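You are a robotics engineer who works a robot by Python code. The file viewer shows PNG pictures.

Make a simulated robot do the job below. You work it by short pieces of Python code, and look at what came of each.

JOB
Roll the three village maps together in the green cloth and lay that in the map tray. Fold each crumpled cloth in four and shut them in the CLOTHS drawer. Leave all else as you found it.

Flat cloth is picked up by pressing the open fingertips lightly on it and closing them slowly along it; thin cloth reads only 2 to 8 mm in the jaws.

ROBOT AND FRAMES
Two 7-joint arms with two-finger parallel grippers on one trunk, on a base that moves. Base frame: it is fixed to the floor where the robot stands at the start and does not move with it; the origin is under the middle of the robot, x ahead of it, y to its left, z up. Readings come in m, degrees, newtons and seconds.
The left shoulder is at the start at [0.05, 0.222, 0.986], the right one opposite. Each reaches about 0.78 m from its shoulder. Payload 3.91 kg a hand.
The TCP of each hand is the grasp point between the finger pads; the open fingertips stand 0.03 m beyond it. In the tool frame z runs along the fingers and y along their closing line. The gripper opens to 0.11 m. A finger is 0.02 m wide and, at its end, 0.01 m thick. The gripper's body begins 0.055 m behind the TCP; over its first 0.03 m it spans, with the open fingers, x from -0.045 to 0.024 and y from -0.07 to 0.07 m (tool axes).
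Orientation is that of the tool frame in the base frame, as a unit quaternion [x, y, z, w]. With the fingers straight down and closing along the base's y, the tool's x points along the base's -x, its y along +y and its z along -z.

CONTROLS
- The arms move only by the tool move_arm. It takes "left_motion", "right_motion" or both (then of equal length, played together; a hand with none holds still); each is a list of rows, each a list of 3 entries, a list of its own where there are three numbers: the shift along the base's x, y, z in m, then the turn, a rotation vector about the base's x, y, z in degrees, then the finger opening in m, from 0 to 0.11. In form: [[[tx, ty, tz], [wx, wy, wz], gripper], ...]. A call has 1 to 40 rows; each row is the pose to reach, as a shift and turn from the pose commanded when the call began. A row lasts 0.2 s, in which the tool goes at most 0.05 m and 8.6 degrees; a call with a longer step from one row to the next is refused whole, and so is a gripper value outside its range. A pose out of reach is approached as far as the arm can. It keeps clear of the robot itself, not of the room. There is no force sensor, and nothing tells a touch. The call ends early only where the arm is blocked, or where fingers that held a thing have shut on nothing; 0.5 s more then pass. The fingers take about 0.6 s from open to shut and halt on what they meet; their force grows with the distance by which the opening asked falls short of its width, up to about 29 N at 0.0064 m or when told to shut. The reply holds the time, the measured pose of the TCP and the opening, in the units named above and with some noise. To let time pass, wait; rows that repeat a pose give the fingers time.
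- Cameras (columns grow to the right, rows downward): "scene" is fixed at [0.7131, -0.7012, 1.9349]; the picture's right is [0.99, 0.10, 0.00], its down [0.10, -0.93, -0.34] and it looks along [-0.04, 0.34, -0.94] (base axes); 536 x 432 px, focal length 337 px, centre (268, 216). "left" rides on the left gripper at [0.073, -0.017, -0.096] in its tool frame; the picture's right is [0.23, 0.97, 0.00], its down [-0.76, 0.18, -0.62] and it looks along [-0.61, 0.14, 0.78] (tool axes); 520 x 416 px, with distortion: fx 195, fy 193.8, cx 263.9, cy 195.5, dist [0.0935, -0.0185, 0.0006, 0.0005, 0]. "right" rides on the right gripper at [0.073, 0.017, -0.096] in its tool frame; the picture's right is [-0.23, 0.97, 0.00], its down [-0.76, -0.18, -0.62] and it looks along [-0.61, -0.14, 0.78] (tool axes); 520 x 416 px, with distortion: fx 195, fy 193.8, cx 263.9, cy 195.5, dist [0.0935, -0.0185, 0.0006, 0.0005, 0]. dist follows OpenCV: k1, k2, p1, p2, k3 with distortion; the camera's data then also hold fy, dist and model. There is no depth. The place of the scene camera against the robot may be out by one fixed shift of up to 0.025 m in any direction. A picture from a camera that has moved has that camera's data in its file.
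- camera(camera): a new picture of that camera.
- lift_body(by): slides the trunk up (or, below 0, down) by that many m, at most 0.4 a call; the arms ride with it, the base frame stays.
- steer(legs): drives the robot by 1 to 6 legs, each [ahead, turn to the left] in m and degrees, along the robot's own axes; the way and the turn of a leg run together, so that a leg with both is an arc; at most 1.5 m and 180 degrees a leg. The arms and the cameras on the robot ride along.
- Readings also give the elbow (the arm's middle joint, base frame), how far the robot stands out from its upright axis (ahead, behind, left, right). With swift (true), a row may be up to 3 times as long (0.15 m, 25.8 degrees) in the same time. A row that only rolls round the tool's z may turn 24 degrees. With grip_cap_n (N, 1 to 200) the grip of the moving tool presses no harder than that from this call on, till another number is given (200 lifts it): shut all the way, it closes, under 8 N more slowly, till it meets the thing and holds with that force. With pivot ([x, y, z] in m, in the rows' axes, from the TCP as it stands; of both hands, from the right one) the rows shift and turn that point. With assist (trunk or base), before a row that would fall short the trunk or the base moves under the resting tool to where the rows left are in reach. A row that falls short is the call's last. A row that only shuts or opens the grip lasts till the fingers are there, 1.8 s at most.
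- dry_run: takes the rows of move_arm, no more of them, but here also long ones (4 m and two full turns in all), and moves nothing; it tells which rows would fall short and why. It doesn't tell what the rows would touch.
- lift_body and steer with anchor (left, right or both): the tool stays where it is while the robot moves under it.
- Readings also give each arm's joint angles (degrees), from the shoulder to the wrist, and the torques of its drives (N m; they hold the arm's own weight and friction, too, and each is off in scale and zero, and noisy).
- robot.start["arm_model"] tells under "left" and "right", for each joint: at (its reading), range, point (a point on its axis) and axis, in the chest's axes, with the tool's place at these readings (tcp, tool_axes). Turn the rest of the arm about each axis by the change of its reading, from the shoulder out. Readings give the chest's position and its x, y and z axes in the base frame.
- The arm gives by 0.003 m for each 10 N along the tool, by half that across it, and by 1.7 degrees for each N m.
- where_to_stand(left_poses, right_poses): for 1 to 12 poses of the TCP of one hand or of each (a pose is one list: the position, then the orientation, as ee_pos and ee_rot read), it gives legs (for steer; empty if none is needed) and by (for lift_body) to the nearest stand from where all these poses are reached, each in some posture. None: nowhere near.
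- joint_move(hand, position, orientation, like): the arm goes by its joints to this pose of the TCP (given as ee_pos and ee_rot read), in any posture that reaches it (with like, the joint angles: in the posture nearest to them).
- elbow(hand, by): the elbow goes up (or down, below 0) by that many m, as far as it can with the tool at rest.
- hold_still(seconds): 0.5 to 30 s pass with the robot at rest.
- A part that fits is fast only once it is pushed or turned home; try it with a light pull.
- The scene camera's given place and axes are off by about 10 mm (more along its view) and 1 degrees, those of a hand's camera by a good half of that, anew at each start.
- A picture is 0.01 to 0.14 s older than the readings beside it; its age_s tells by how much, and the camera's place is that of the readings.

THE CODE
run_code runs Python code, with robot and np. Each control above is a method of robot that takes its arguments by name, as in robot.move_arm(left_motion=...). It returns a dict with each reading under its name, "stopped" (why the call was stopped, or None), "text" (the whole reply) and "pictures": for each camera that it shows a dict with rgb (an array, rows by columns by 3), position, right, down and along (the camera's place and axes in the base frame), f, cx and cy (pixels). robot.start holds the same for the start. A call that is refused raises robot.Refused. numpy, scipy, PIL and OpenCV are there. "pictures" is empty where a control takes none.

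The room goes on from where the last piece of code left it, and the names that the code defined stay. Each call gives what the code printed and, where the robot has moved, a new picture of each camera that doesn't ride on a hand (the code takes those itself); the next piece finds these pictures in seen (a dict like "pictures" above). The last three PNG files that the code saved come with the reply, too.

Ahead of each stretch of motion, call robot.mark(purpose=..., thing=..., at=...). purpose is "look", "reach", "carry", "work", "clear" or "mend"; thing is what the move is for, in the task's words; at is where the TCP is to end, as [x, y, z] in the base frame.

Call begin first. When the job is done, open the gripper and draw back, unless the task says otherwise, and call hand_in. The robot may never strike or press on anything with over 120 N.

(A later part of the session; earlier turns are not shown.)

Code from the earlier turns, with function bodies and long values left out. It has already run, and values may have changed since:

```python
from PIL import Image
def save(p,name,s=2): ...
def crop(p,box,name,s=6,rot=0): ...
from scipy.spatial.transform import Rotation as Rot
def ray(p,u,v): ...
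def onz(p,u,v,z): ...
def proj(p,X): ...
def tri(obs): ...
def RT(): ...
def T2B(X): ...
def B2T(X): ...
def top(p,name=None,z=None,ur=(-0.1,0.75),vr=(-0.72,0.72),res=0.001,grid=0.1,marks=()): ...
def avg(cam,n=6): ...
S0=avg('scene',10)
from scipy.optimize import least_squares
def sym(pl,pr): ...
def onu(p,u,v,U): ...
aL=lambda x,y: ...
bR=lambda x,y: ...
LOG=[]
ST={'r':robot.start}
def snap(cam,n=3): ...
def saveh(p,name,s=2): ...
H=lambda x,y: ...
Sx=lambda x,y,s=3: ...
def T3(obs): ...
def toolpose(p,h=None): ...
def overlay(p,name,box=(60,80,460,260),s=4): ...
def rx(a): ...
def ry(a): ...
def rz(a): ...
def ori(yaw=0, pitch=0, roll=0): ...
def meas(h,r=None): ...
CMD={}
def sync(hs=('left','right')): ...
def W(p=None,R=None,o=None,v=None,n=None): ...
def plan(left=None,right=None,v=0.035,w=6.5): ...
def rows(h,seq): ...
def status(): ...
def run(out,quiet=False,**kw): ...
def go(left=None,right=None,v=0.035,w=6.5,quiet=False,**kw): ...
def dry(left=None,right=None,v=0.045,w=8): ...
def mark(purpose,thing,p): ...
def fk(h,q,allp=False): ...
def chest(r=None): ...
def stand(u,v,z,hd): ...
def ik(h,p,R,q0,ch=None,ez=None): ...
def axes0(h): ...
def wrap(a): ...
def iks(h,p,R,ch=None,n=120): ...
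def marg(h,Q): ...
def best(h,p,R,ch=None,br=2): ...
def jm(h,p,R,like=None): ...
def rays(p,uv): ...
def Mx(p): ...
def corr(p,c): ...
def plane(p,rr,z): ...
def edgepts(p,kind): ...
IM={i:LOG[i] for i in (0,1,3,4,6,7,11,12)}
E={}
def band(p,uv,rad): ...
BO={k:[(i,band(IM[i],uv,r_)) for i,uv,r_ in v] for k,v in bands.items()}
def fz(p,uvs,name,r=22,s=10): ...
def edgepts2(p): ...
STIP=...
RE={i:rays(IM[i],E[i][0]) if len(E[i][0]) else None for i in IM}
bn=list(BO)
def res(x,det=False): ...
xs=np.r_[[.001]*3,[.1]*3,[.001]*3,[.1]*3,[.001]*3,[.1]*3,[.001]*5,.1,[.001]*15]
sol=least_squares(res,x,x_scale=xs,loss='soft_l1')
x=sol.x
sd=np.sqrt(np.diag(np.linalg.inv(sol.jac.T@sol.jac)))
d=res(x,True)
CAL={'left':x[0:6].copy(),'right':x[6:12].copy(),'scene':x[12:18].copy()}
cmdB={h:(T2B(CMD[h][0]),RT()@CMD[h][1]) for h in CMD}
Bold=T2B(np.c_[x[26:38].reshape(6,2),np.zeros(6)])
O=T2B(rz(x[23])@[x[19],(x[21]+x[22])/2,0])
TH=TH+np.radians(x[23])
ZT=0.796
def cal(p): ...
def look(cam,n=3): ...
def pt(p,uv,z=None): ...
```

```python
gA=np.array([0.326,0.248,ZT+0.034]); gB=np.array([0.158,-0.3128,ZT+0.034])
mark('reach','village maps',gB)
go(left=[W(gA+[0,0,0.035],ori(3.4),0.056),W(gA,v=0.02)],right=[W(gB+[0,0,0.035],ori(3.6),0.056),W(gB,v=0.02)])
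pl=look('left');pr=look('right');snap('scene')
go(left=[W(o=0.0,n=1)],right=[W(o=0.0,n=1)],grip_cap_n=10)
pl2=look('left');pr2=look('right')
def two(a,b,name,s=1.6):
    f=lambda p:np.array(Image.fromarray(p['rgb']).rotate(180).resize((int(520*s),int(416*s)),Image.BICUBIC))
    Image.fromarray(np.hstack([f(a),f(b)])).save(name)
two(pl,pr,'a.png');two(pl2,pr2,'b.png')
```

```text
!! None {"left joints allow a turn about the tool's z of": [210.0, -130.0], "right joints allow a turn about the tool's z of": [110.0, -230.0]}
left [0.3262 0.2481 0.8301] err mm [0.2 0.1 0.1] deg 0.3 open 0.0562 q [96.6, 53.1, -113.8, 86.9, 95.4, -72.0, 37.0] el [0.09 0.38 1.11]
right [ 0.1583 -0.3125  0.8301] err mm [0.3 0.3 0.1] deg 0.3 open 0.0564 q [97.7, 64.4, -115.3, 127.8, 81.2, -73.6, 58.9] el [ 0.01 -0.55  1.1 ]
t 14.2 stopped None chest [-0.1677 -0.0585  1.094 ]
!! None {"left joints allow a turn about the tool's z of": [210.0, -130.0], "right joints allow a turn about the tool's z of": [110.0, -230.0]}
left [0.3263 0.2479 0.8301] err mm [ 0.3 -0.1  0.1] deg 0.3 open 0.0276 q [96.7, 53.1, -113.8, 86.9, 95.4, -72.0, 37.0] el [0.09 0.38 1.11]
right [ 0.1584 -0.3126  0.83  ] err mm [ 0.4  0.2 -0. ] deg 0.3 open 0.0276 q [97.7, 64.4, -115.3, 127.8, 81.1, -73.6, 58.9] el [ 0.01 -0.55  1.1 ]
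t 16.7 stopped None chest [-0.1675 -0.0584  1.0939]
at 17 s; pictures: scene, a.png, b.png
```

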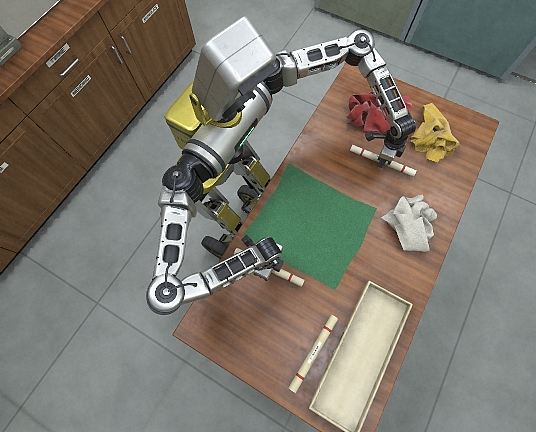

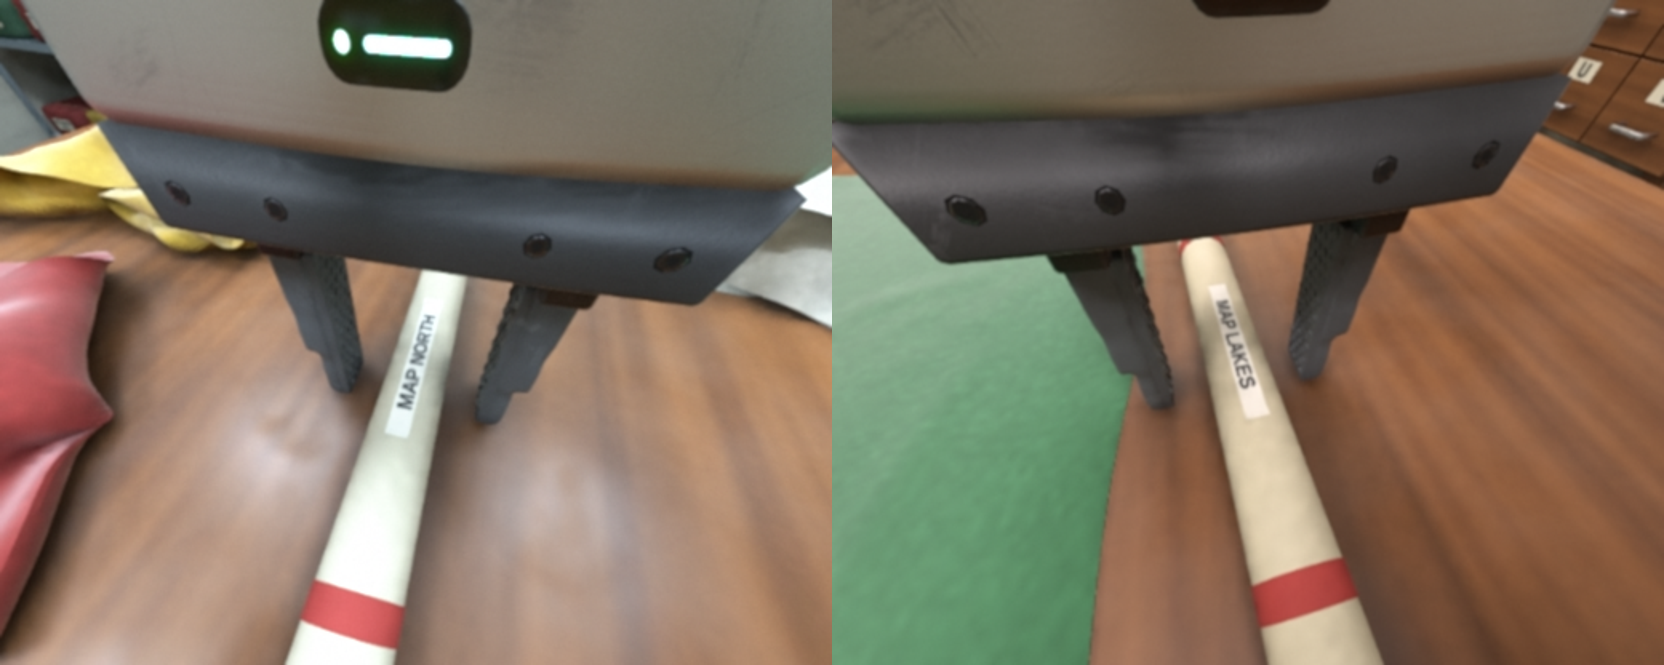

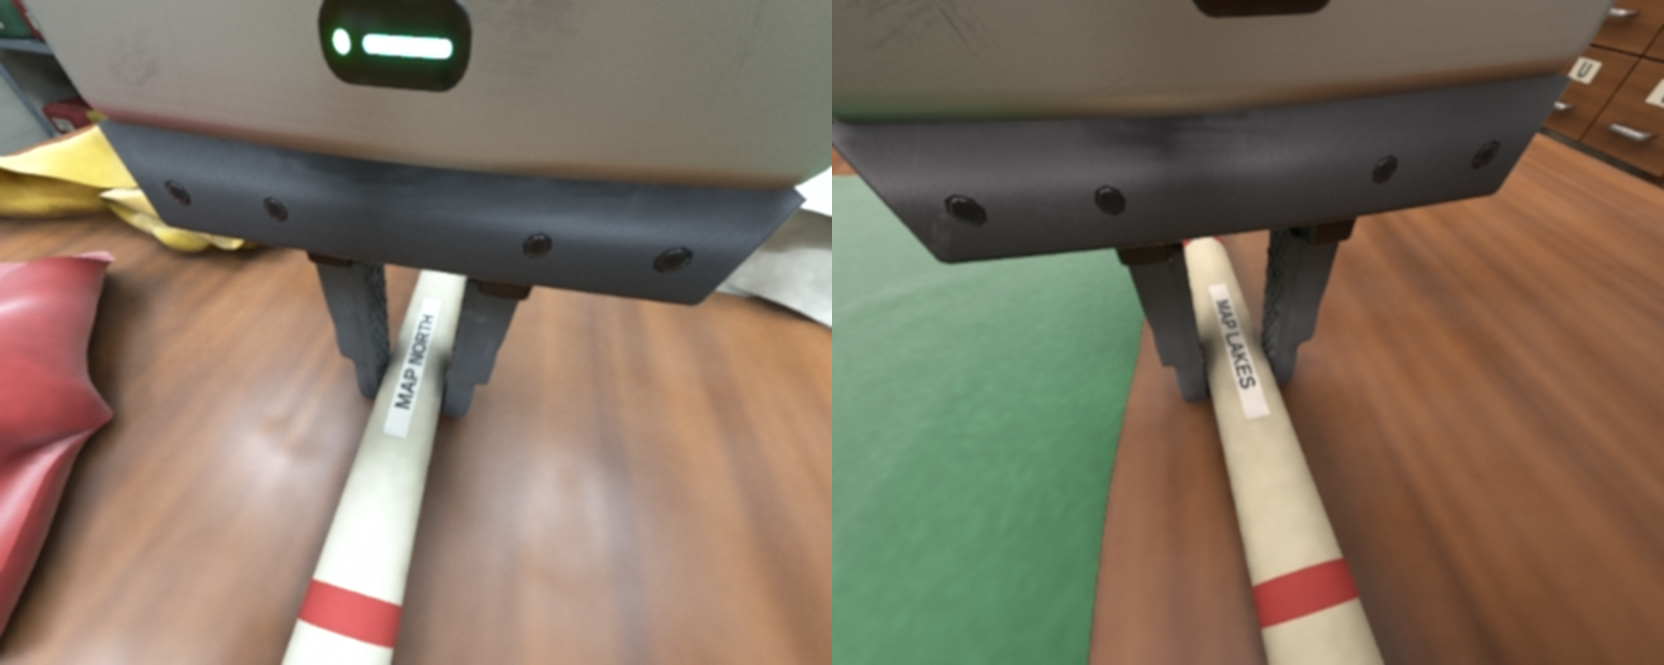

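```python
def sil(p,rowsv,uguess,half=60):
    I=p['rgb'].astype(float); out=[]
    for v in rowsv:
        b=I[v,:,2]; u=uguess(v); hi=b[u-3:u+4].mean(); 
        l=u
        while b[l]>0.62*hi: l-=1
        r_=u
        while b[r_]>0.62*hi: r_+=1
        g=np.gradient(b); w=np.clip(g[l-3:l+5],0,None)**2; ul=(w*np.arange(l-3,l+5)).sum()/w.sum(); w=np.clip(-g[r_-4:r_+4],0,None)**2; ur=(w*np.arange(r_-4,r_+4)).sum()/w.sum()
        out.append((v,ul,ur))
    return np.array(out)
def axis_from(p,s,rad=0.014):
    ns=[]
    for k in (1,2):
        d=rays(p,s[:,[k,0]])@Mx(p); n=np.linalg.svd(d)[2][2]; ns.append(n*np.sign(n@p['right']))
    n1,n2=ns; A=np.array([n1,n2,np.cross(n1,n2)]); X=p['position']+np.linalg.solve(A,[rad,-rad,0]); ax=np.cross(n1,n2); return B2T(X),ax@RT()/np.linalg.norm(ax)
for p,c in ((pl,[0.326,0.248]),(pr,[0.158,-0.3128]),(cal(LOG[11]),[0.326,0.248]),(cal(LOG[12]),[0.158,-0.3128])):
    a=np.array([np.cos(0.061),np.sin(0.061),0]); uv=proj(p,T2B(np.r_[c,0.81]+np.outer(np.linspace(-0.09,0.1,30),a))); ug=lambda v:int(np.interp(v,uv[:,1],uv[:,0]))
    s=sil(p,[70,80,90,100,110,125] if p['position'][2]<0.95 else [45,55,60,65,70,75,80,150],ug); 
    w=[]
    for z in (0.80,0.805,0.81,0.815):
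        L_=np.array([pt(p,(r_[1],r_[0]),z) for r_ in s]); R_=np.array([pt(p,(r_[2],r_[0]),z) for r_ in s]); n=np.array([-a[1],a[0],0]); w.append(np.median((R_-L_)@n))
    print(np.array(w),axis_from(p,s))
for p,q,uv,uv0,r0 in ((pl,[cal(LOG[3]),cal(LOG[6])],(519.5-353/1.6,415.5-614/1.6),[b[1] for b in BO['An'][1:]],40),(pr,[cal(LOG[4]),cal(LOG[7]),cal(LOG[12])],(519.5-(1305-832)/1.6,415.5-592/1.6),[b[1] for b in BO['Bn'][1:]],40)):
    b=band(p,uv,r0)
    for qq,u_ in zip(q,uv0): print(T3([(p,*b),(qq,*u_)]))
```

```text
[0.0284 0.0272 0.0261 0.025 ] (array([0.2453, 0.2443, 0.8008]), array([ 0.9974,  0.0593, -0.0418]))
[0.0289 0.0277 0.0265 0.0253] (array([ 0.0793, -0.3192,  0.8011]), array([ 0.9976,  0.0695, -0.0019]))
[0.0266 0.026  0.0254 0.0249] (array([0.2652, 0.2456, 0.7872]), array([0.9982, 0.0593, 0.0029]))
[0.0269 0.0262 0.0256 0.025 ] (array([ 0.1605, -0.3169,  0.7922]), array([0.9466, 0.0911, 0.3094]))
(array([0.2472, 0.2425, 0.8218]), [0.0007, 0.0007])
(array([0.2473, 0.2428, 0.8215]), [0.001, 0.001])
(array([ 0.0801, -0.3168,  0.8152]), [0.0012, 0.0012])
(array([ 0.0798, -0.317 ,  0.8132]), [0.0009, 0.0009])
(array([ 0.079 , -0.3131,  0.8376]), [0.0004, 0.0004])
at 17 s; pictures: none, as the robot has not moved
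```

```python
def run(out,quiet=False,**kw):
    n=len(next(iter(out.values())))
    for i in range(0,n,40):
        r=robot.move_arm(**{h+'_motion':rows(h,s[i:i+40]) for h,s in out.items()},**kw); ST['r']=r
        for h,s in out.items(): CMD[h]=list(s[i:i+40][-1])
        extra=[k for k in r if k not in robot.start and 'allow a turn' not in k]
        if r['stopped'] or extra: print('!!',r['stopped'],{k:r[k] for k in extra})
        if r['stopped']:
            status(); sync(out.keys()); raise RuntimeError('stopped')
    if not quiet: status()
    return r
VC=-0.097
pB=np.array([0.199,VC,ZT+0.0365])
mark('carry','village map onto the green cloth',pB)
Lw=[W(gA+[0,0,0.05],ori(0)),W([0.2,0.215,0.895],ori(-80)),W([0.17,0.205,0.89],ori(-90.7))]
Rw=[W(gB+[0,0.01,0.04],ori(8)),W(pB+[0,-0.005,0.03],ori(89.3)),W(pB,v=0.015)]
r=dry(left=Lw,right=Rw)
if 'every row' in r['text']:
    go(left=Lw,right=Rw,w=7)
    go(right=[W(o=0.042,n=1)])
pl=look('left');pr=look('right');two(pl,pr,'a.png')
```

```text
19 rows; every row is in reach
left [0.1707 0.2054 0.8902] err mm [0.7 0.4 0.2] deg 0.3 open 0.0276 q [104.8, 72.6, -110.2, 129.7, 89.4, -82.4, -32.6] el [0.   0.44 1.12]
right [ 0.1989 -0.0967  0.832 ] err mm [-0.1  0.3 -0.5] deg 0.1 open 0.0276 q [92.9, 19.3, -107.6, 107.2, 87.7, -73.2, -3.0] el [ 0.16 -0.37  1.11]
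t 20.7 stopped None chest [-0.1675 -0.0584  1.097 ]
left [0.1707 0.2054 0.89  ] err mm [0.7 0.4 0. ] deg 0.2 open 0.0276 q [104.8, 72.5, -110.2, 129.7, 89.5, -82.4, -32.4] el [0.   0.44 1.12]
right [ 0.1989 -0.0969  0.8321] err mm [-0.1  0.1 -0.4] deg 0.1 open 0.0415 q [93.0, 19.3, -107.6, 107.3, 87.7, -73.2, -2.9] el [ 0.16 -0.37  1.11]
t 21.4 stopped None chest [-0.1675 -0.0584  1.097 ]
at 21 s; pictures: scene, a.png
```

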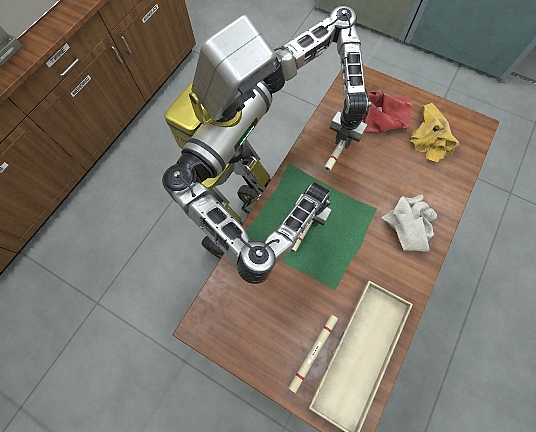

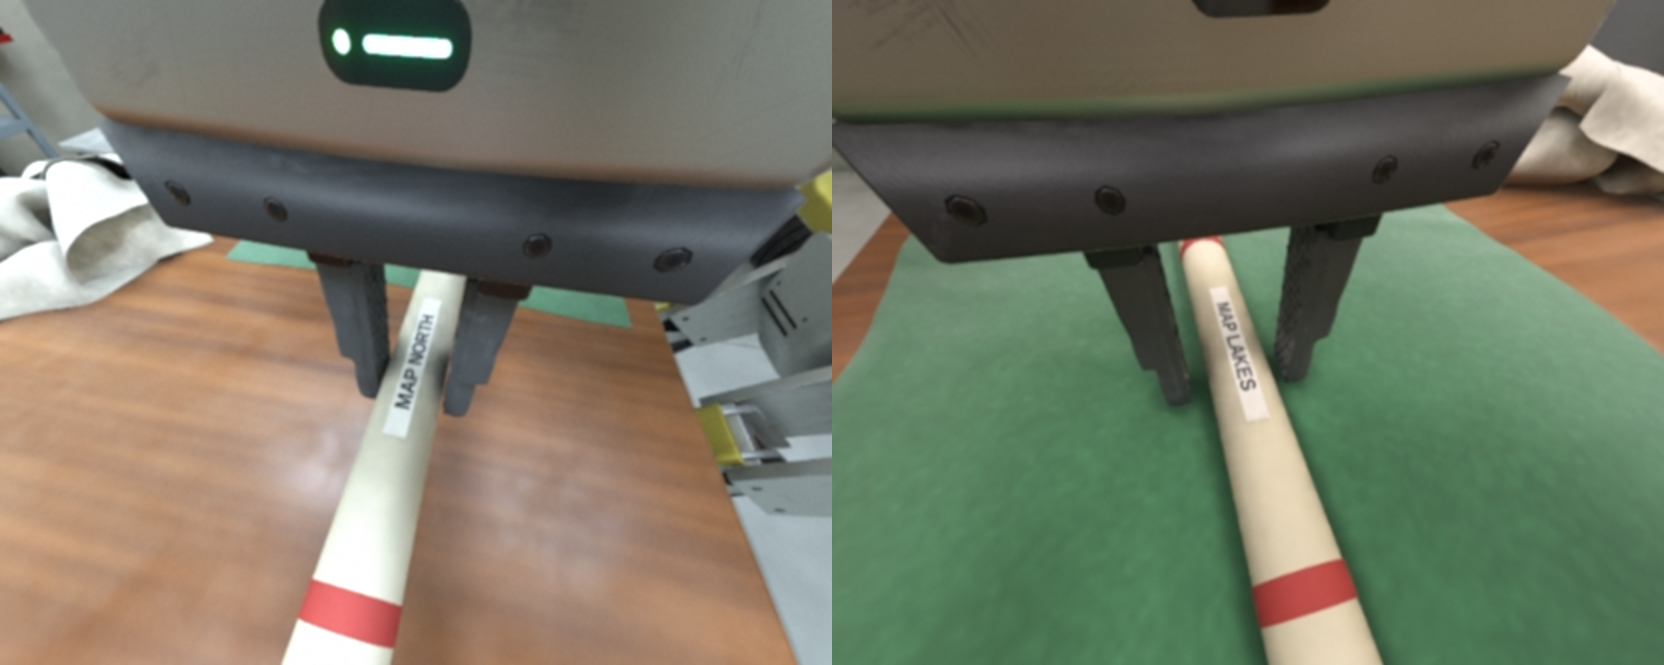

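```python
pA=np.array([0.155,VC,ZT+0.0362]); gC=np.array([0.412,-0.473,ZT+0.039])
mark('carry','second village map onto the green cloth',pA)
Lw=[W([0.165,0.17,0.885]),W(pA+[0,0.03,0.035]),W(pA+[0,0,0.022]),W(pA,v=0.012)]
Rw=[W(pB+[0,-0.003,0.04]),W([0.34,-0.40,0.895],ori(87,6),0.05),W([0.385,-0.455,0.89],ori(86.4,7)),W([0.40,-0.473,0.885])]
r=dry(left=Lw,right=Rw)
if 'every row' in r['text']:
    go(left=Lw,right=Rw,w=7)
    go(left=[W(o=0.034,n=1)])
pl=look('left');pr=look('right');two(pl,pr,'a.png');snap('scene')
top(pr,'b.png',z=ZT+0.014,ur=(0.25,0.6),vr=(-0.65,-0.25),res=0.0005,grid=0.05,marks=[gC]);
```

```text
15 rows; every row is in reach
left [ 0.155  -0.0975  0.8322] err mm [-0.  -0.5  0. ] deg 0.2 open 0.0276 q [92.5, 8.4, -106.5, 107.5, 87.4, -73.8, 10.3] el [0.19 0.18 1.1 ]
right [ 0.3998 -0.4732  0.8852] err mm [-0.2 -0.2  0.2] deg 0.3 open 0.0506 q [93.7, 46.2, -102.8, 55.8, 97.1, -76.1, -79.3] el [ 0.09 -0.49  1.11]
t 24.9 stopped None chest [-0.1676 -0.0584  1.0958]
left [ 0.1558 -0.0971  0.8322] err mm [ 0.8 -0.1  0. ] deg 0.2 open 0.0336 q [92.5, 8.5, -106.5, 107.4, 87.4, -73.8, 10.1] el [0.19 0.18 1.1 ]
right [ 0.3998 -0.4732  0.8852] err mm [-0.2 -0.2  0.2] deg 0.2 open 0.0506 q [93.7, 46.3, -102.8, 55.9, 97.1, -76.0, -79.2] el [ 0.09 -0.49  1.11]
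t 25.2 stopped None chest [-0.1675 -0.0584  1.0958]
at 25 s; pictures: scene, a.png, b.png
```

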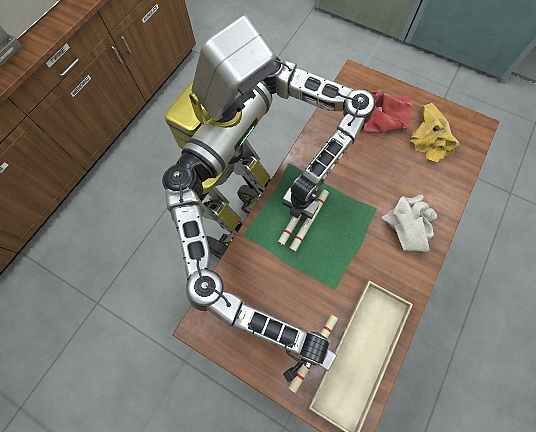

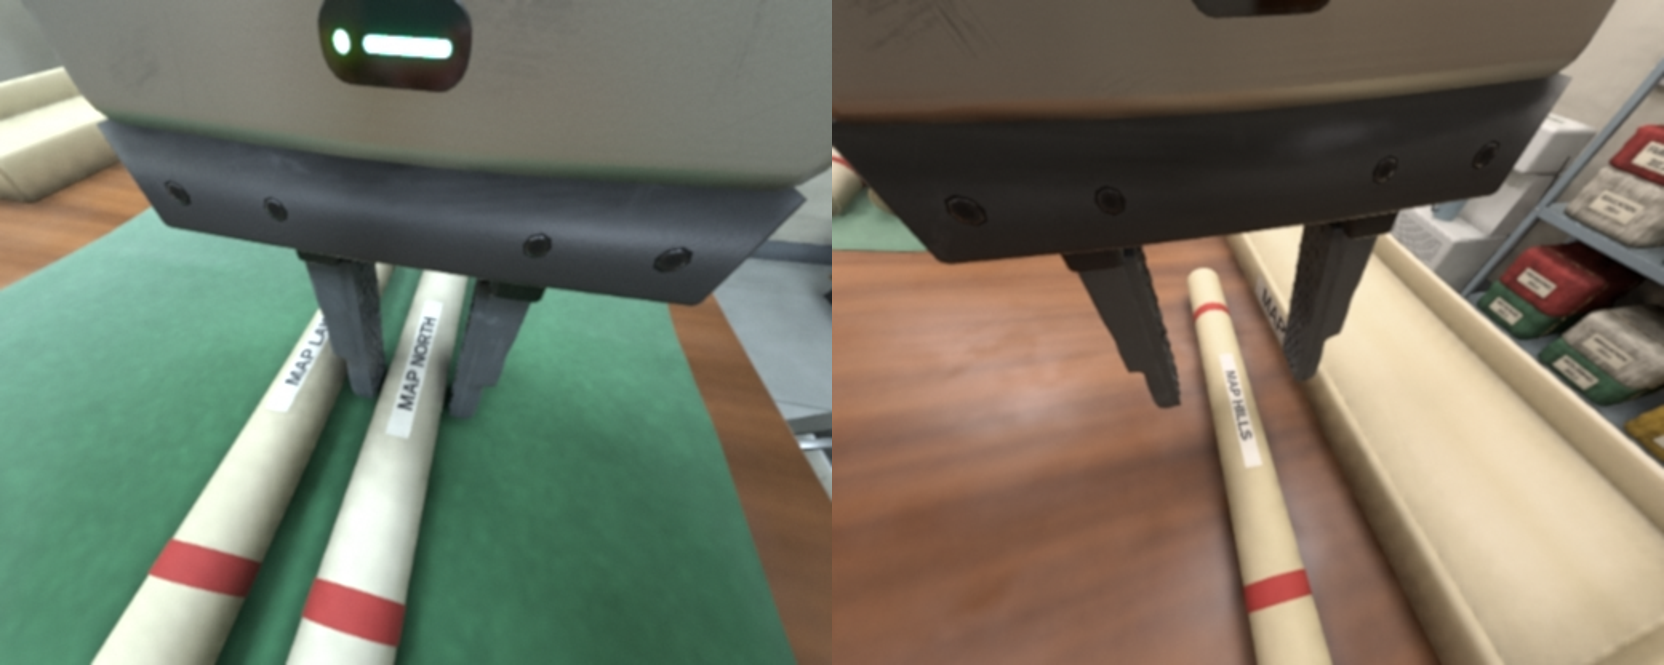

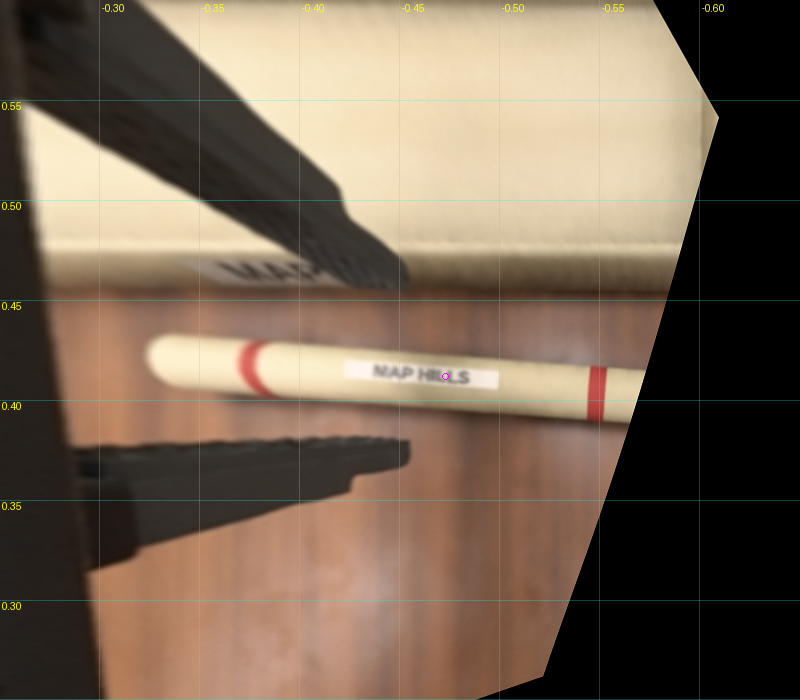

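```python
gC=np.array([0.408,-0.470,0.834]); mid=np.array([0.177,VC,ZT+0.038])
mark('reach','third village map; the two laid maps pushed together',gC)
Lw=[W(pA+[0,0,0.029],n=2),W(mid+[0,0,0.028],o=0.092,n=2),W(mid,n=2)]
Rw=[W([0.403,-0.471,0.868]),W([0.406,-0.470,0.85]),W(gC)]
go(left=Lw,right=Rw,quiet=True)
go(left=[W(o=0.055,n=4),W(n=2)],right=[W(o=0.0,n=4),W(n=2)])
pl=look('left');pr=look('right');two(pl,pr,'a.png')
```

```text
left [ 0.1775 -0.0971  0.8337] err mm [ 0.5 -0.1 -0.3] deg 0.2 open 0.0569 q [92.5, 8.9, -106.2, 103.5, 88.5, -74.0, 5.4] el [0.19 0.18 1.1 ]
right [ 0.4087 -0.47    0.8343] err mm [ 0.7 -0.   0.3] deg 0.2 open 0.0271 q [88.3, 42.4, -104.6, 49.9, 98.9, -70.0, -81.5] el [ 0.1  -0.48  1.08]
t 30.2 stopped None chest [-0.1675 -0.0584  1.0958]
at 30 s; pictures: scene, a.png
```

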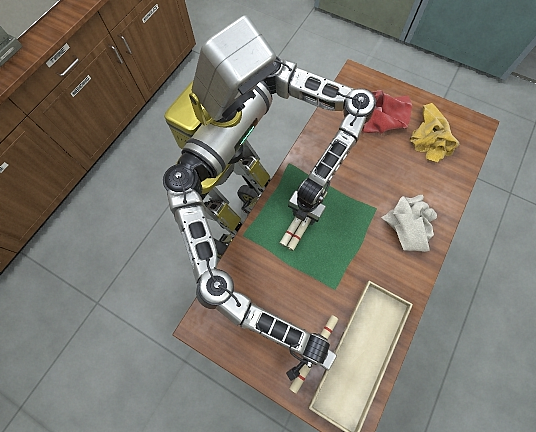

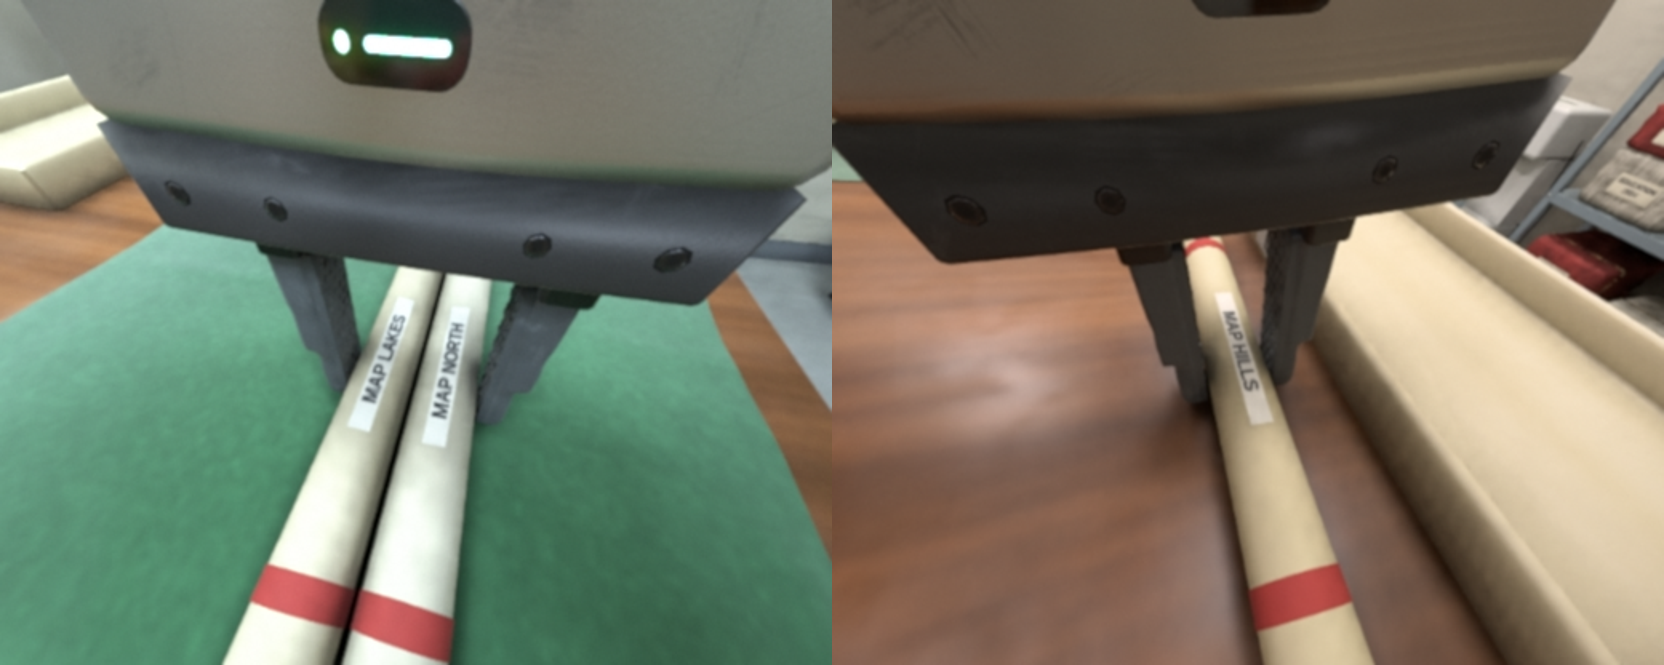

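```python
UM=0.204
mid2=np.array([UM,VC,ZT+0.038]); pC=np.array([UM,VC,0.8595])
mark('carry','third village map onto the other two',pC)
Lw=[W((mid+mid2)/2+[0,0,0.003],n=1.5),W(mid2,n=1.5),W(o=0.075,n=2),W(mid2+[0,0.01,0.04]),W([0.10,0.10,0.89],o=0.055),W([0.07,0.13,0.885]),W([0.06,0.125,0.88])]
Rw=[W([0.400,-0.47,0.865]),W([0.37,-0.465,0.89]),W([0.32,-0.44,0.90],ori(88,4)),W([0.28,-0.39,0.90]),W([0.22,-0.19,0.895],ori(89.3)),W(pC+[0,0,0.018]),W(pC,v=0.01)]
r=dry(left=Lw,right=Rw)
if 'every row' in r['text']:
    go(left=Lw,right=Rw,w=7)
pl=look('left');pr=look('right');two(pl,pr,'a.png')
```

```text
19 rows; left hand would fall short: row 15, 16, 17, 18, 19 (row 15: joint 4 at its end (1 is at the shoulder); short by 0.017 m and 0.0 degrees; the last pose is in reach with the trunk moved by -0.2 m; with assist the robot looks for a place from which the rows are in reach)
at 30 s; pictures: scene, a.png
```

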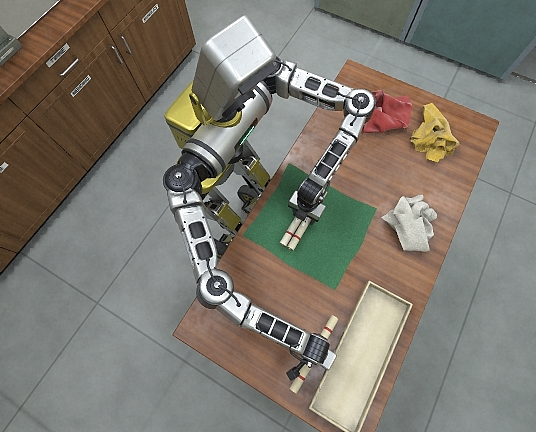

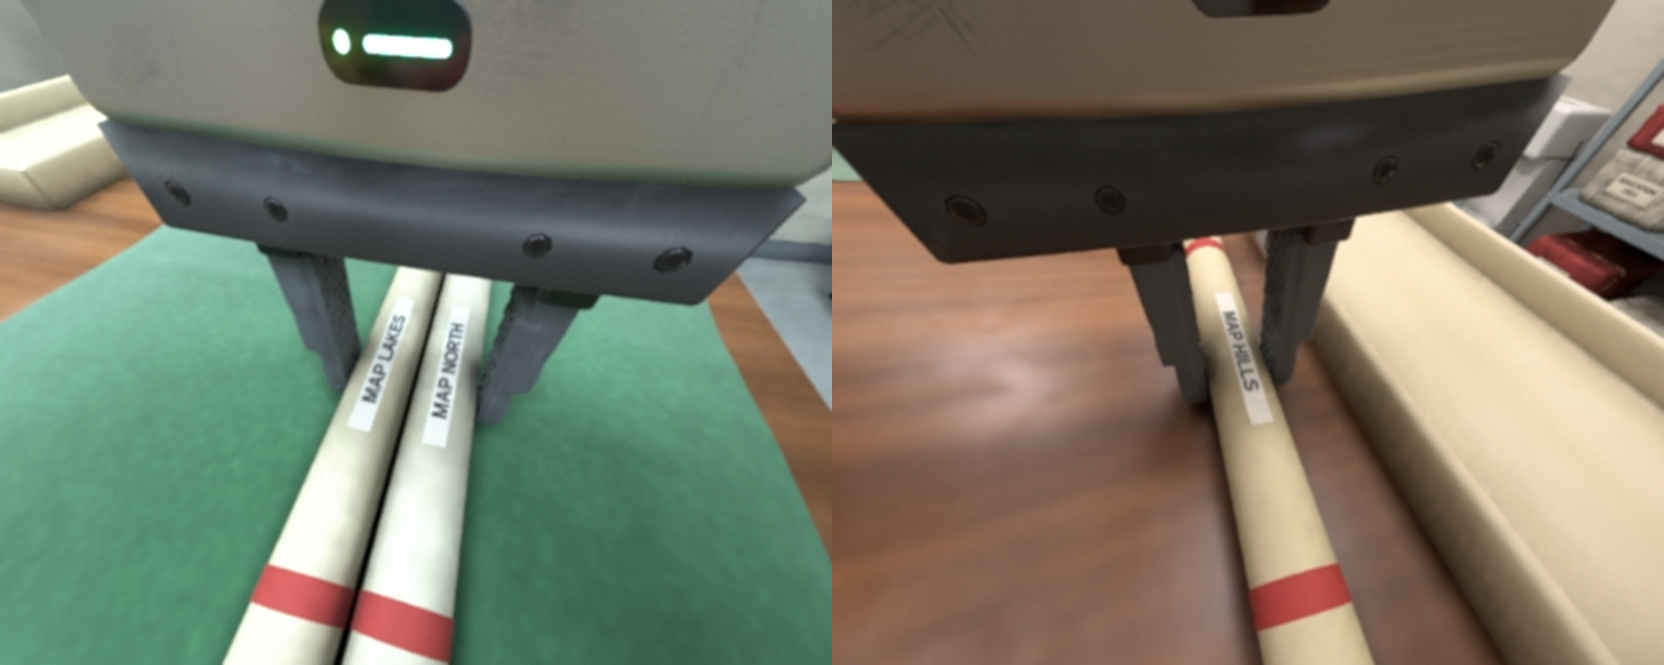

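```python
Lw=[W((mid+mid2)/2+[0,0,0.003],n=1.5),W(mid2,n=1.5),W(o=0.075,n=2),W(mid2+[0,0.01,0.04]),W([0.15,0.10,0.885],o=0.055),W([0.125,0.115,0.88]),W([0.12,0.115,0.878])]
r=dry(left=Lw,right=Rw)
if 'every row' in r['text']:
    go(left=Lw,right=Rw,w=7)
    go(right=[W(o=0.04,n=1)])
pl=look('left');pr=look('right');two(pl,pr,'a.png')
for u,z in ((-0.1675,1.096),(-0.1675,1.15),(-0.22,1.096)):
    print(u,z)
    for h,p,R in [('left',[0.058,-0.012,0.826],ori(-90)),('right',[0.05,-0.182,0.826],ori(90)),('right',[0.07,-0.182,0.87],ori(90)),('left',[0.2,-0.012,0.85],ori(-90,45)),('right',[0.2,-0.182,0.85],ori(90,45)),('left',[0.24,-0.012,0.85],ori(-90,-45)),('right',[0.24,-0.182,0.85],ori(90,-45))]:
        print('  ',h,p,best(h,p,R,stand(u,-0.0584,z,-1.7)))
```

```text
18 rows; every row is in reach
left [0.1205 0.1153 0.8779] err mm [ 0.5  0.3 -0.1] deg 0.3 open 0.0540 q [102.1, 56.2, -109.9, 140.1, 86.7, -78.7, -6.1] el [0.07 0.39 1.13]
right [ 0.2043 -0.0967  0.86  ] err mm [0.3 0.3 0.5] deg 0.2 open 0.0271 q [96.2, 19.8, -105.2, 107.4, 91.5, -75.8, -4.4] el [ 0.16 -0.37  1.12]
t 34.2 stopped None chest [-0.1675 -0.0583  1.0945]
left [0.1206 0.1152 0.8779] err mm [ 0.6  0.2 -0.1] deg 0.2 open 0.0540 q [102.1, 56.2, -109.9, 140.1, 86.7, -78.7, -6.1] el [0.07 0.39 1.13]
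right [ 0.204  -0.0967  0.859 ] err mm [ 0.   0.3 -0.5] deg 0.2 open 0.0403 q [96.1, 19.8, -105.3, 107.4, 91.4, -75.7, -4.3] el [ 0.16 -0.37  1.12]
t 35.0 stopped None chest [-0.1675 -0.0584  1.0945]
-0.1675 1.096
   left [0.058, -0.012, 0.826] (38, array([  89.,   21., -109.,  136.,   75.,  -77.,   29.]), array([0.18, 0.24, 1.08]))
   right [0.05, -0.182, 0.826] None
   right [0.07, -0.182, 0.87] (37, array([  98.,   39., -107.,  144.,   84.,  -78.,   13.]), array([ 0.11, -0.46,  1.12]))
   left [0.2, -0.012, 0.85] (24, array([  96.,   15., -122.,  133.,   36.,  -91.,   40.]), array([0.18, 0.22, 1.12]))
   right [0.2, -0.182, 0.85] (27, array([  89.,   35., -119.,  139.,   23.,  -88.,   24.]), array([ 0.12, -0.45,  1.08]))
   left [0.24, -0.012, 0.85] (19, array([  94.,    6., -125.,   60.,  145.,  -96.,  -48.]), array([0.19, 0.17, 1.11]))
   right [0.24, -0.182, 0.85] (18, array([  97.,   11., -129.,   63.,  144.,  -97.,  -55.]), array([ 0.17, -0.33,  1.12]))
-0.1675 1.15
   left [0.058, -0.012, 0.826] (35, array([  77.,   22., -111.,  131.,   63.,  -80.,   26.]), array([0.16, 0.25, 1.08]))
   right [0.05, -0.182, 0.826] (35, array([  74.,   38., -111.,  139.,   58.,  -80.,   14.]), array([ 0.1 , -0.46,  1.08]))
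   right [0.07, -0.182, 0.87] (36, array([  87.,   38., -111.,  140.,   70.,  -77.,   13.]), array([ 0.12, -0.46,  1.13]))
   left [0.2, -0.012, 0.85] (23, array([  84.,   17., -124.,  127.,   24.,  -92.,   37.]), array([0.18, 0.22, 1.11]))
   right [0.2, -0.182, 0.85] (29, array([  2.,  23., -42., 133., -14., -86., -45.]), array([-0.1 , -0.39,  0.87]))
   left [0.24, -0.012, 0.85] (21, array([  87.,    4., -126.,   53.,  142.,  -94.,  -51.]), array([0.19, 0.16, 1.12]))
   right [0.24, -0.182, 0.85] (19, array([  88.,   10., -127.,   57.,  138.,  -96.,  -57.]), array([ 0.17, -0.33,  1.13]))
-0.22 1.096
   left [0.058, -0.012, 0.826] (38, array([  91.,   24., -109.,  128.,   79.,  -75.,   17.]), array([0.12, 0.26, 1.1 ]))
   right [0.05, -0.182, 0.826] (37, array([  90.,   39., -110.,  135.,   76.,  -76.,    6.]), array([ 0.06, -0.46,  1.09]))
   right [0.07, -0.182, 0.87] (38, array([  99.,   39., -107.,  133.,   87.,  -77.,    2.]), array([ 0.06, -0.46,  1.13]))
   left [0.2, -0.012, 0.85] (29, array([  91.,   22., -116.,  124.,   33.,  -86.,   27.]), array([0.12, 0.25, 1.09]))
   right [0.2, -0.182, 0.85] (34, array([  85.,   38., -111.,  130.,   26.,  -81.,   13.]), array([ 0.06, -0.46,  1.07]))
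   left [0.24, -0.012, 0.85] (7, array([  90.,   -6., -138.,   30.,  155., -108.,  -62.]), array([0.13, 0.11, 1.08]))
   right [0.24, -0.182, 0.85] (7, array([  91.,   -1., -139.,   35.,  151., -108.,  -68.]), array([ 0.12, -0.27,  1.09]))
at 35 s; pictures: scene, a.png
```

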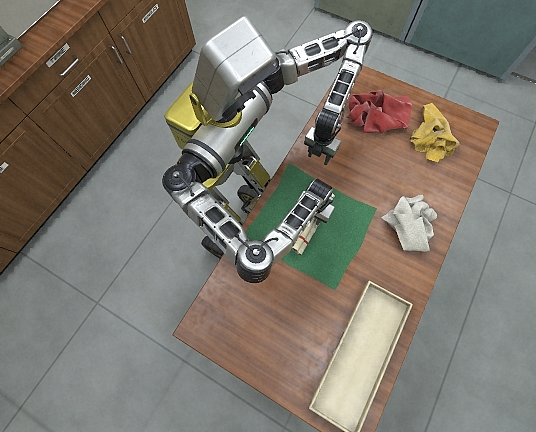

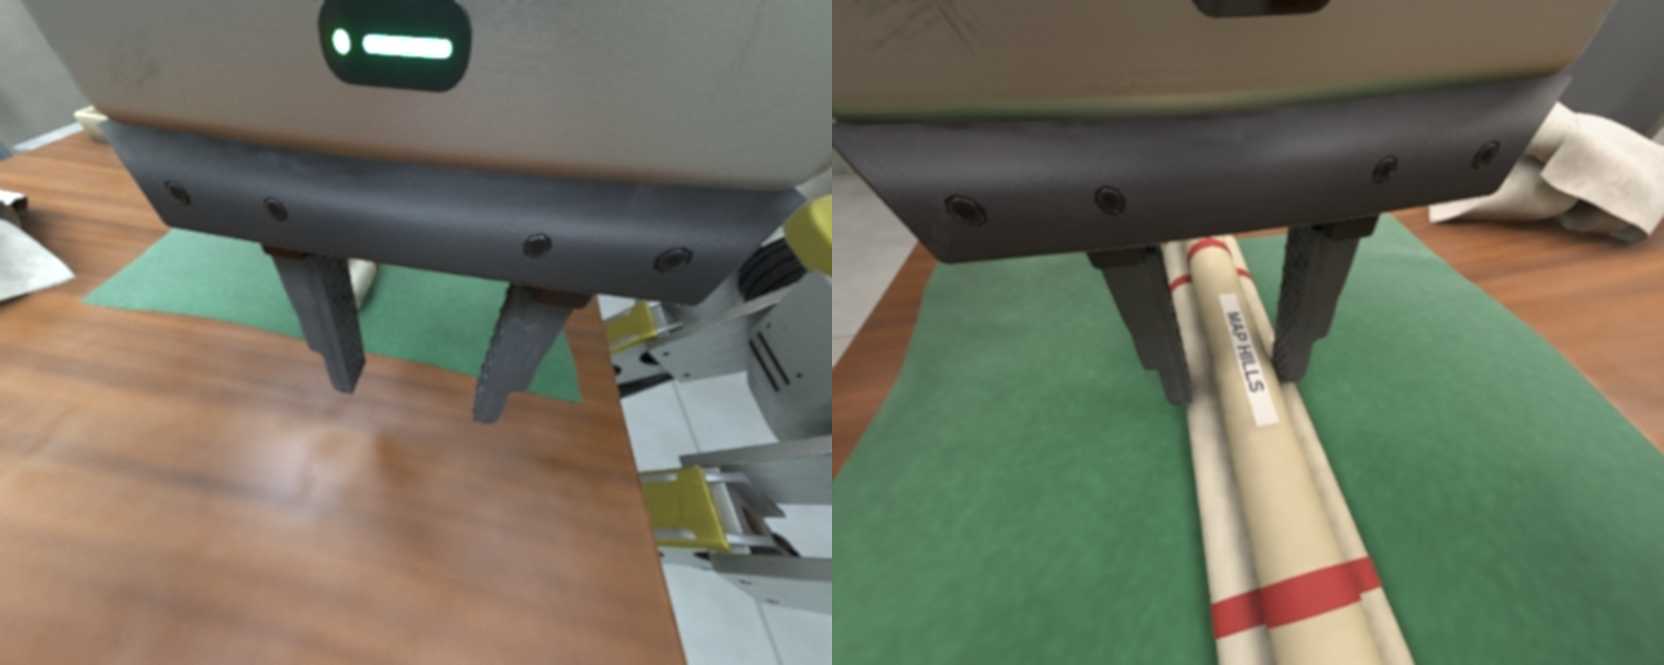

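```python
def lift(by,**kw):
    z0=ST['r']['chest position'][2]; r=robot.lift_body(by=by,**kw); ST['r']=r; sync(); print(r['stopped']); return r
mark('reach','near edge of the green cloth',[0.052,-0.182,0.86])
lift(0.06); status()
Lw=[W([0.075,0.02,0.885],o=0.046),W([0.063,-0.012,0.86])]
Rw=[W([0.10,-0.17,0.89],o=0.046),W([0.053,-0.182,0.86])]
r=dry(left=Lw,right=Rw)
if 'every row' in r['text']: go(left=Lw,right=Rw)
pl=look('left');pr=look('right');two(pl,pr,'a.png')
Image.fromarray(np.hstack([top(pl,'b.png',ur=(-0.02,0.3),vr=(-0.15,0.15),res=0.0005,grid=0.05),top(pr,'c.png',ur=(-0.02,0.3),vr=(-0.33,-0.03),res=0.0005,grid=0.05)]));
```

```text
None
left [0.1202 0.1149 0.9373] err mm [0. 0. 0.] deg 0.0 open 0.0540 q [102.2, 56.0, -110.2, 140.1, 86.5, -78.5, -5.9] el [0.08 0.39 1.19]
right [ 0.2041 -0.0967  0.919 ] err mm [0. 0. 0.] deg 0.0 open 0.0403 q [96.2, 19.7, -105.6, 107.4, 91.5, -75.4, -4.4] el [ 0.16 -0.37  1.18]
t 36.3 stopped None chest [-0.1674 -0.0584  1.1552]
5 rows; every row is in reach
left [ 0.0633 -0.0127  0.8607] err mm [ 0.3 -0.7  0.7] deg 0.3 open 0.0461 q [85.4, 20.5, -112.2, 133.1, 70.2, -76.3, 26.8] el [0.18 0.24 1.13]
right [ 0.0524 -0.1826  0.8606] err mm [-0.6 -0.6  0.6] deg 0.2 open 0.0454 q [89.1, 35.0, -119.2, 142.0, 65.1, -73.0, 20.0] el [ 0.13 -0.45  1.14]
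t 38.0 stopped None chest [-0.1675 -0.0583  1.1575]
at 38 s; pictures: scene, a.png, b.png, c.png
```

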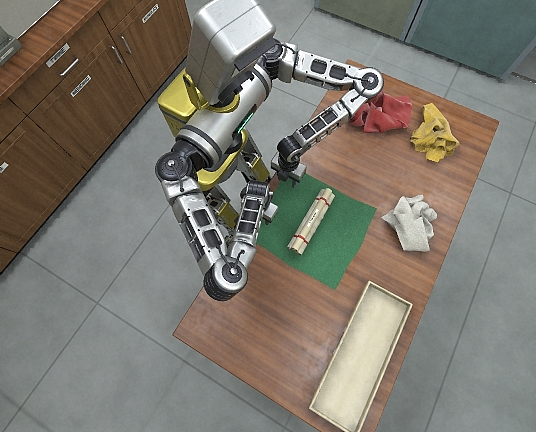

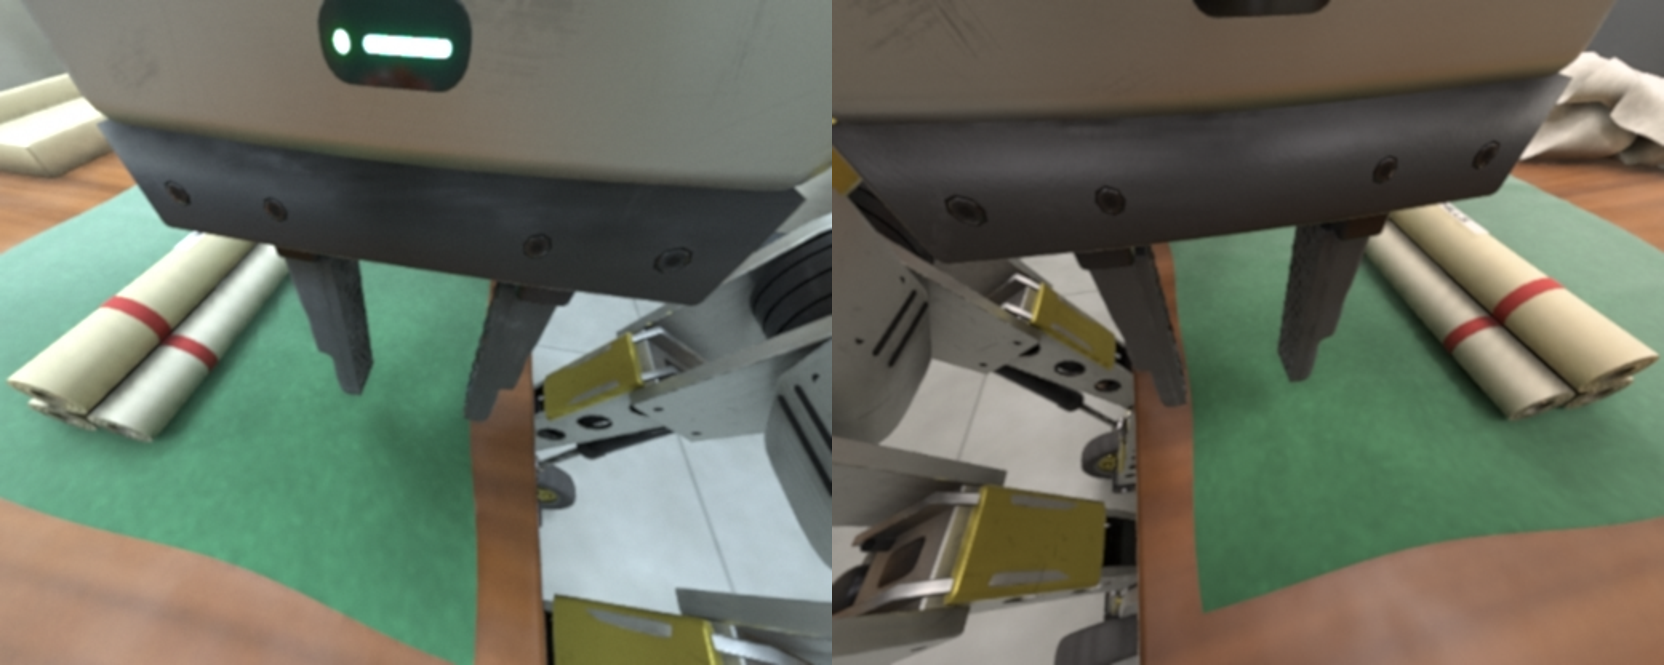

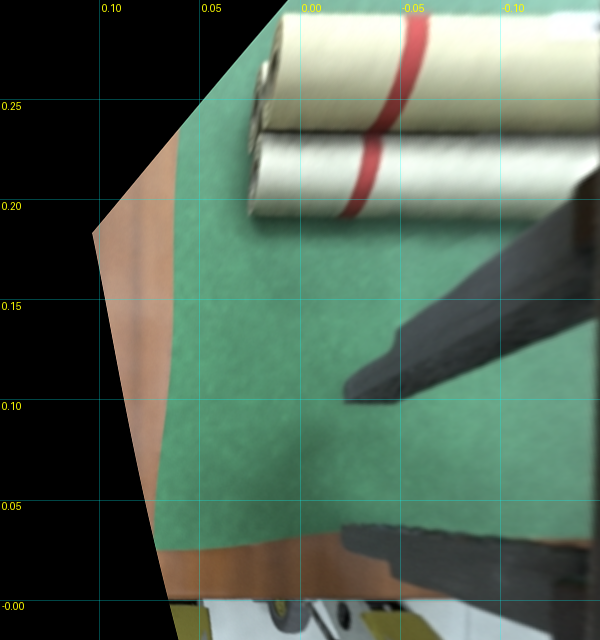

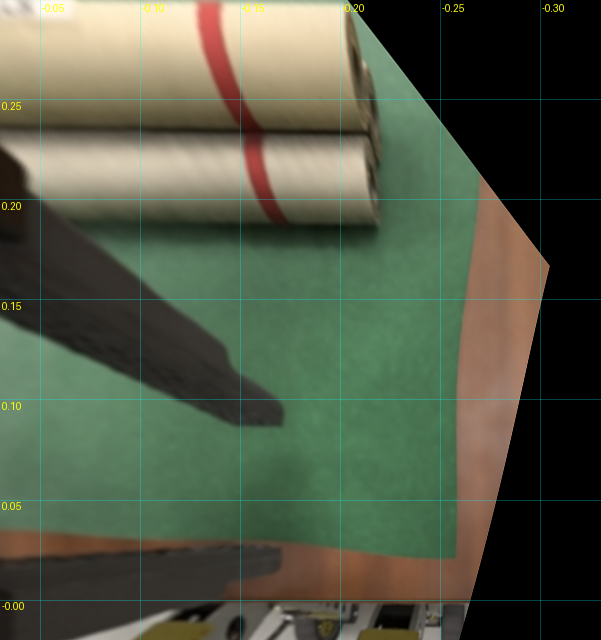

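```python
def jac(h,q):
    c,Rc=chest(); P0,R0_=fk(h,q); J=np.zeros((6,7))
    for i in range(7):
        qq=np.array(q,float); qq[i]+=0.1; P1,R1=fk(h,qq); J[:3,i]=Rc@(P1-P0)/np.radians(0.1); J[3:,i]=Rc@Rot.from_matrix(R1@R0_.T).as_rotvec()/np.radians(0.1)
    return J
def dforce(h,ra,rb):
    J=jac(h,rb[h+'_joint angles']); dt=np.array(rb[h+'_joint torques'])-np.array(ra[h+'_joint torques']); return -np.linalg.lstsq(J[:3].T,dt,rcond=None)[0],dt
ra=ST['r']
mark('reach','near edge of the green cloth',[0.059,-0.182,0.8265])
rb=go(left=[W([0.064,-0.012,0.836]),W([0.064,-0.012,0.8265],v=0.005)],right=[W([0.0595,-0.182,0.836]),W([0.0595,-0.182,0.8265],v=0.005)],grip_cap_n=200)
for h in ('left','right'): print(dforce(h,ra,rb))
pl=look('left');pr=look('right');two(pl,pr,'a.png')
```

```text
left [ 0.0639 -0.0122  0.8311] err mm [-0.1 -0.2  4.6] deg 0.1 open 0.0458 q [82.8, 19.9, -116.2, 130.3, 65.6, -73.5, 26.4] el [0.17 0.24 1.11]
right [ 0.0597 -0.1824  0.8309] err mm [ 0.2 -0.4  4.4] deg 0.3 open 0.0454 q [85.4, 34.4, -121.7, 137.6, 61.0, -70.9, 18.2] el [ 0.13 -0.44  1.12]
t 38.8 stopped None chest [-0.1681 -0.0582  1.1559]
(array([ 1.2743,  3.5702, 11.8635]), array([-2.34, -1.37, -1.91, -1.05, -0.04,  0.2 ,  0.02]))
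(array([ 1.4941, -3.3322, 15.6122]), array([-3.27, -1.08, -2.55, -1.18, -0.22,  0.37,  0.01]))
at 39 s; pictures: scene, a.png
```

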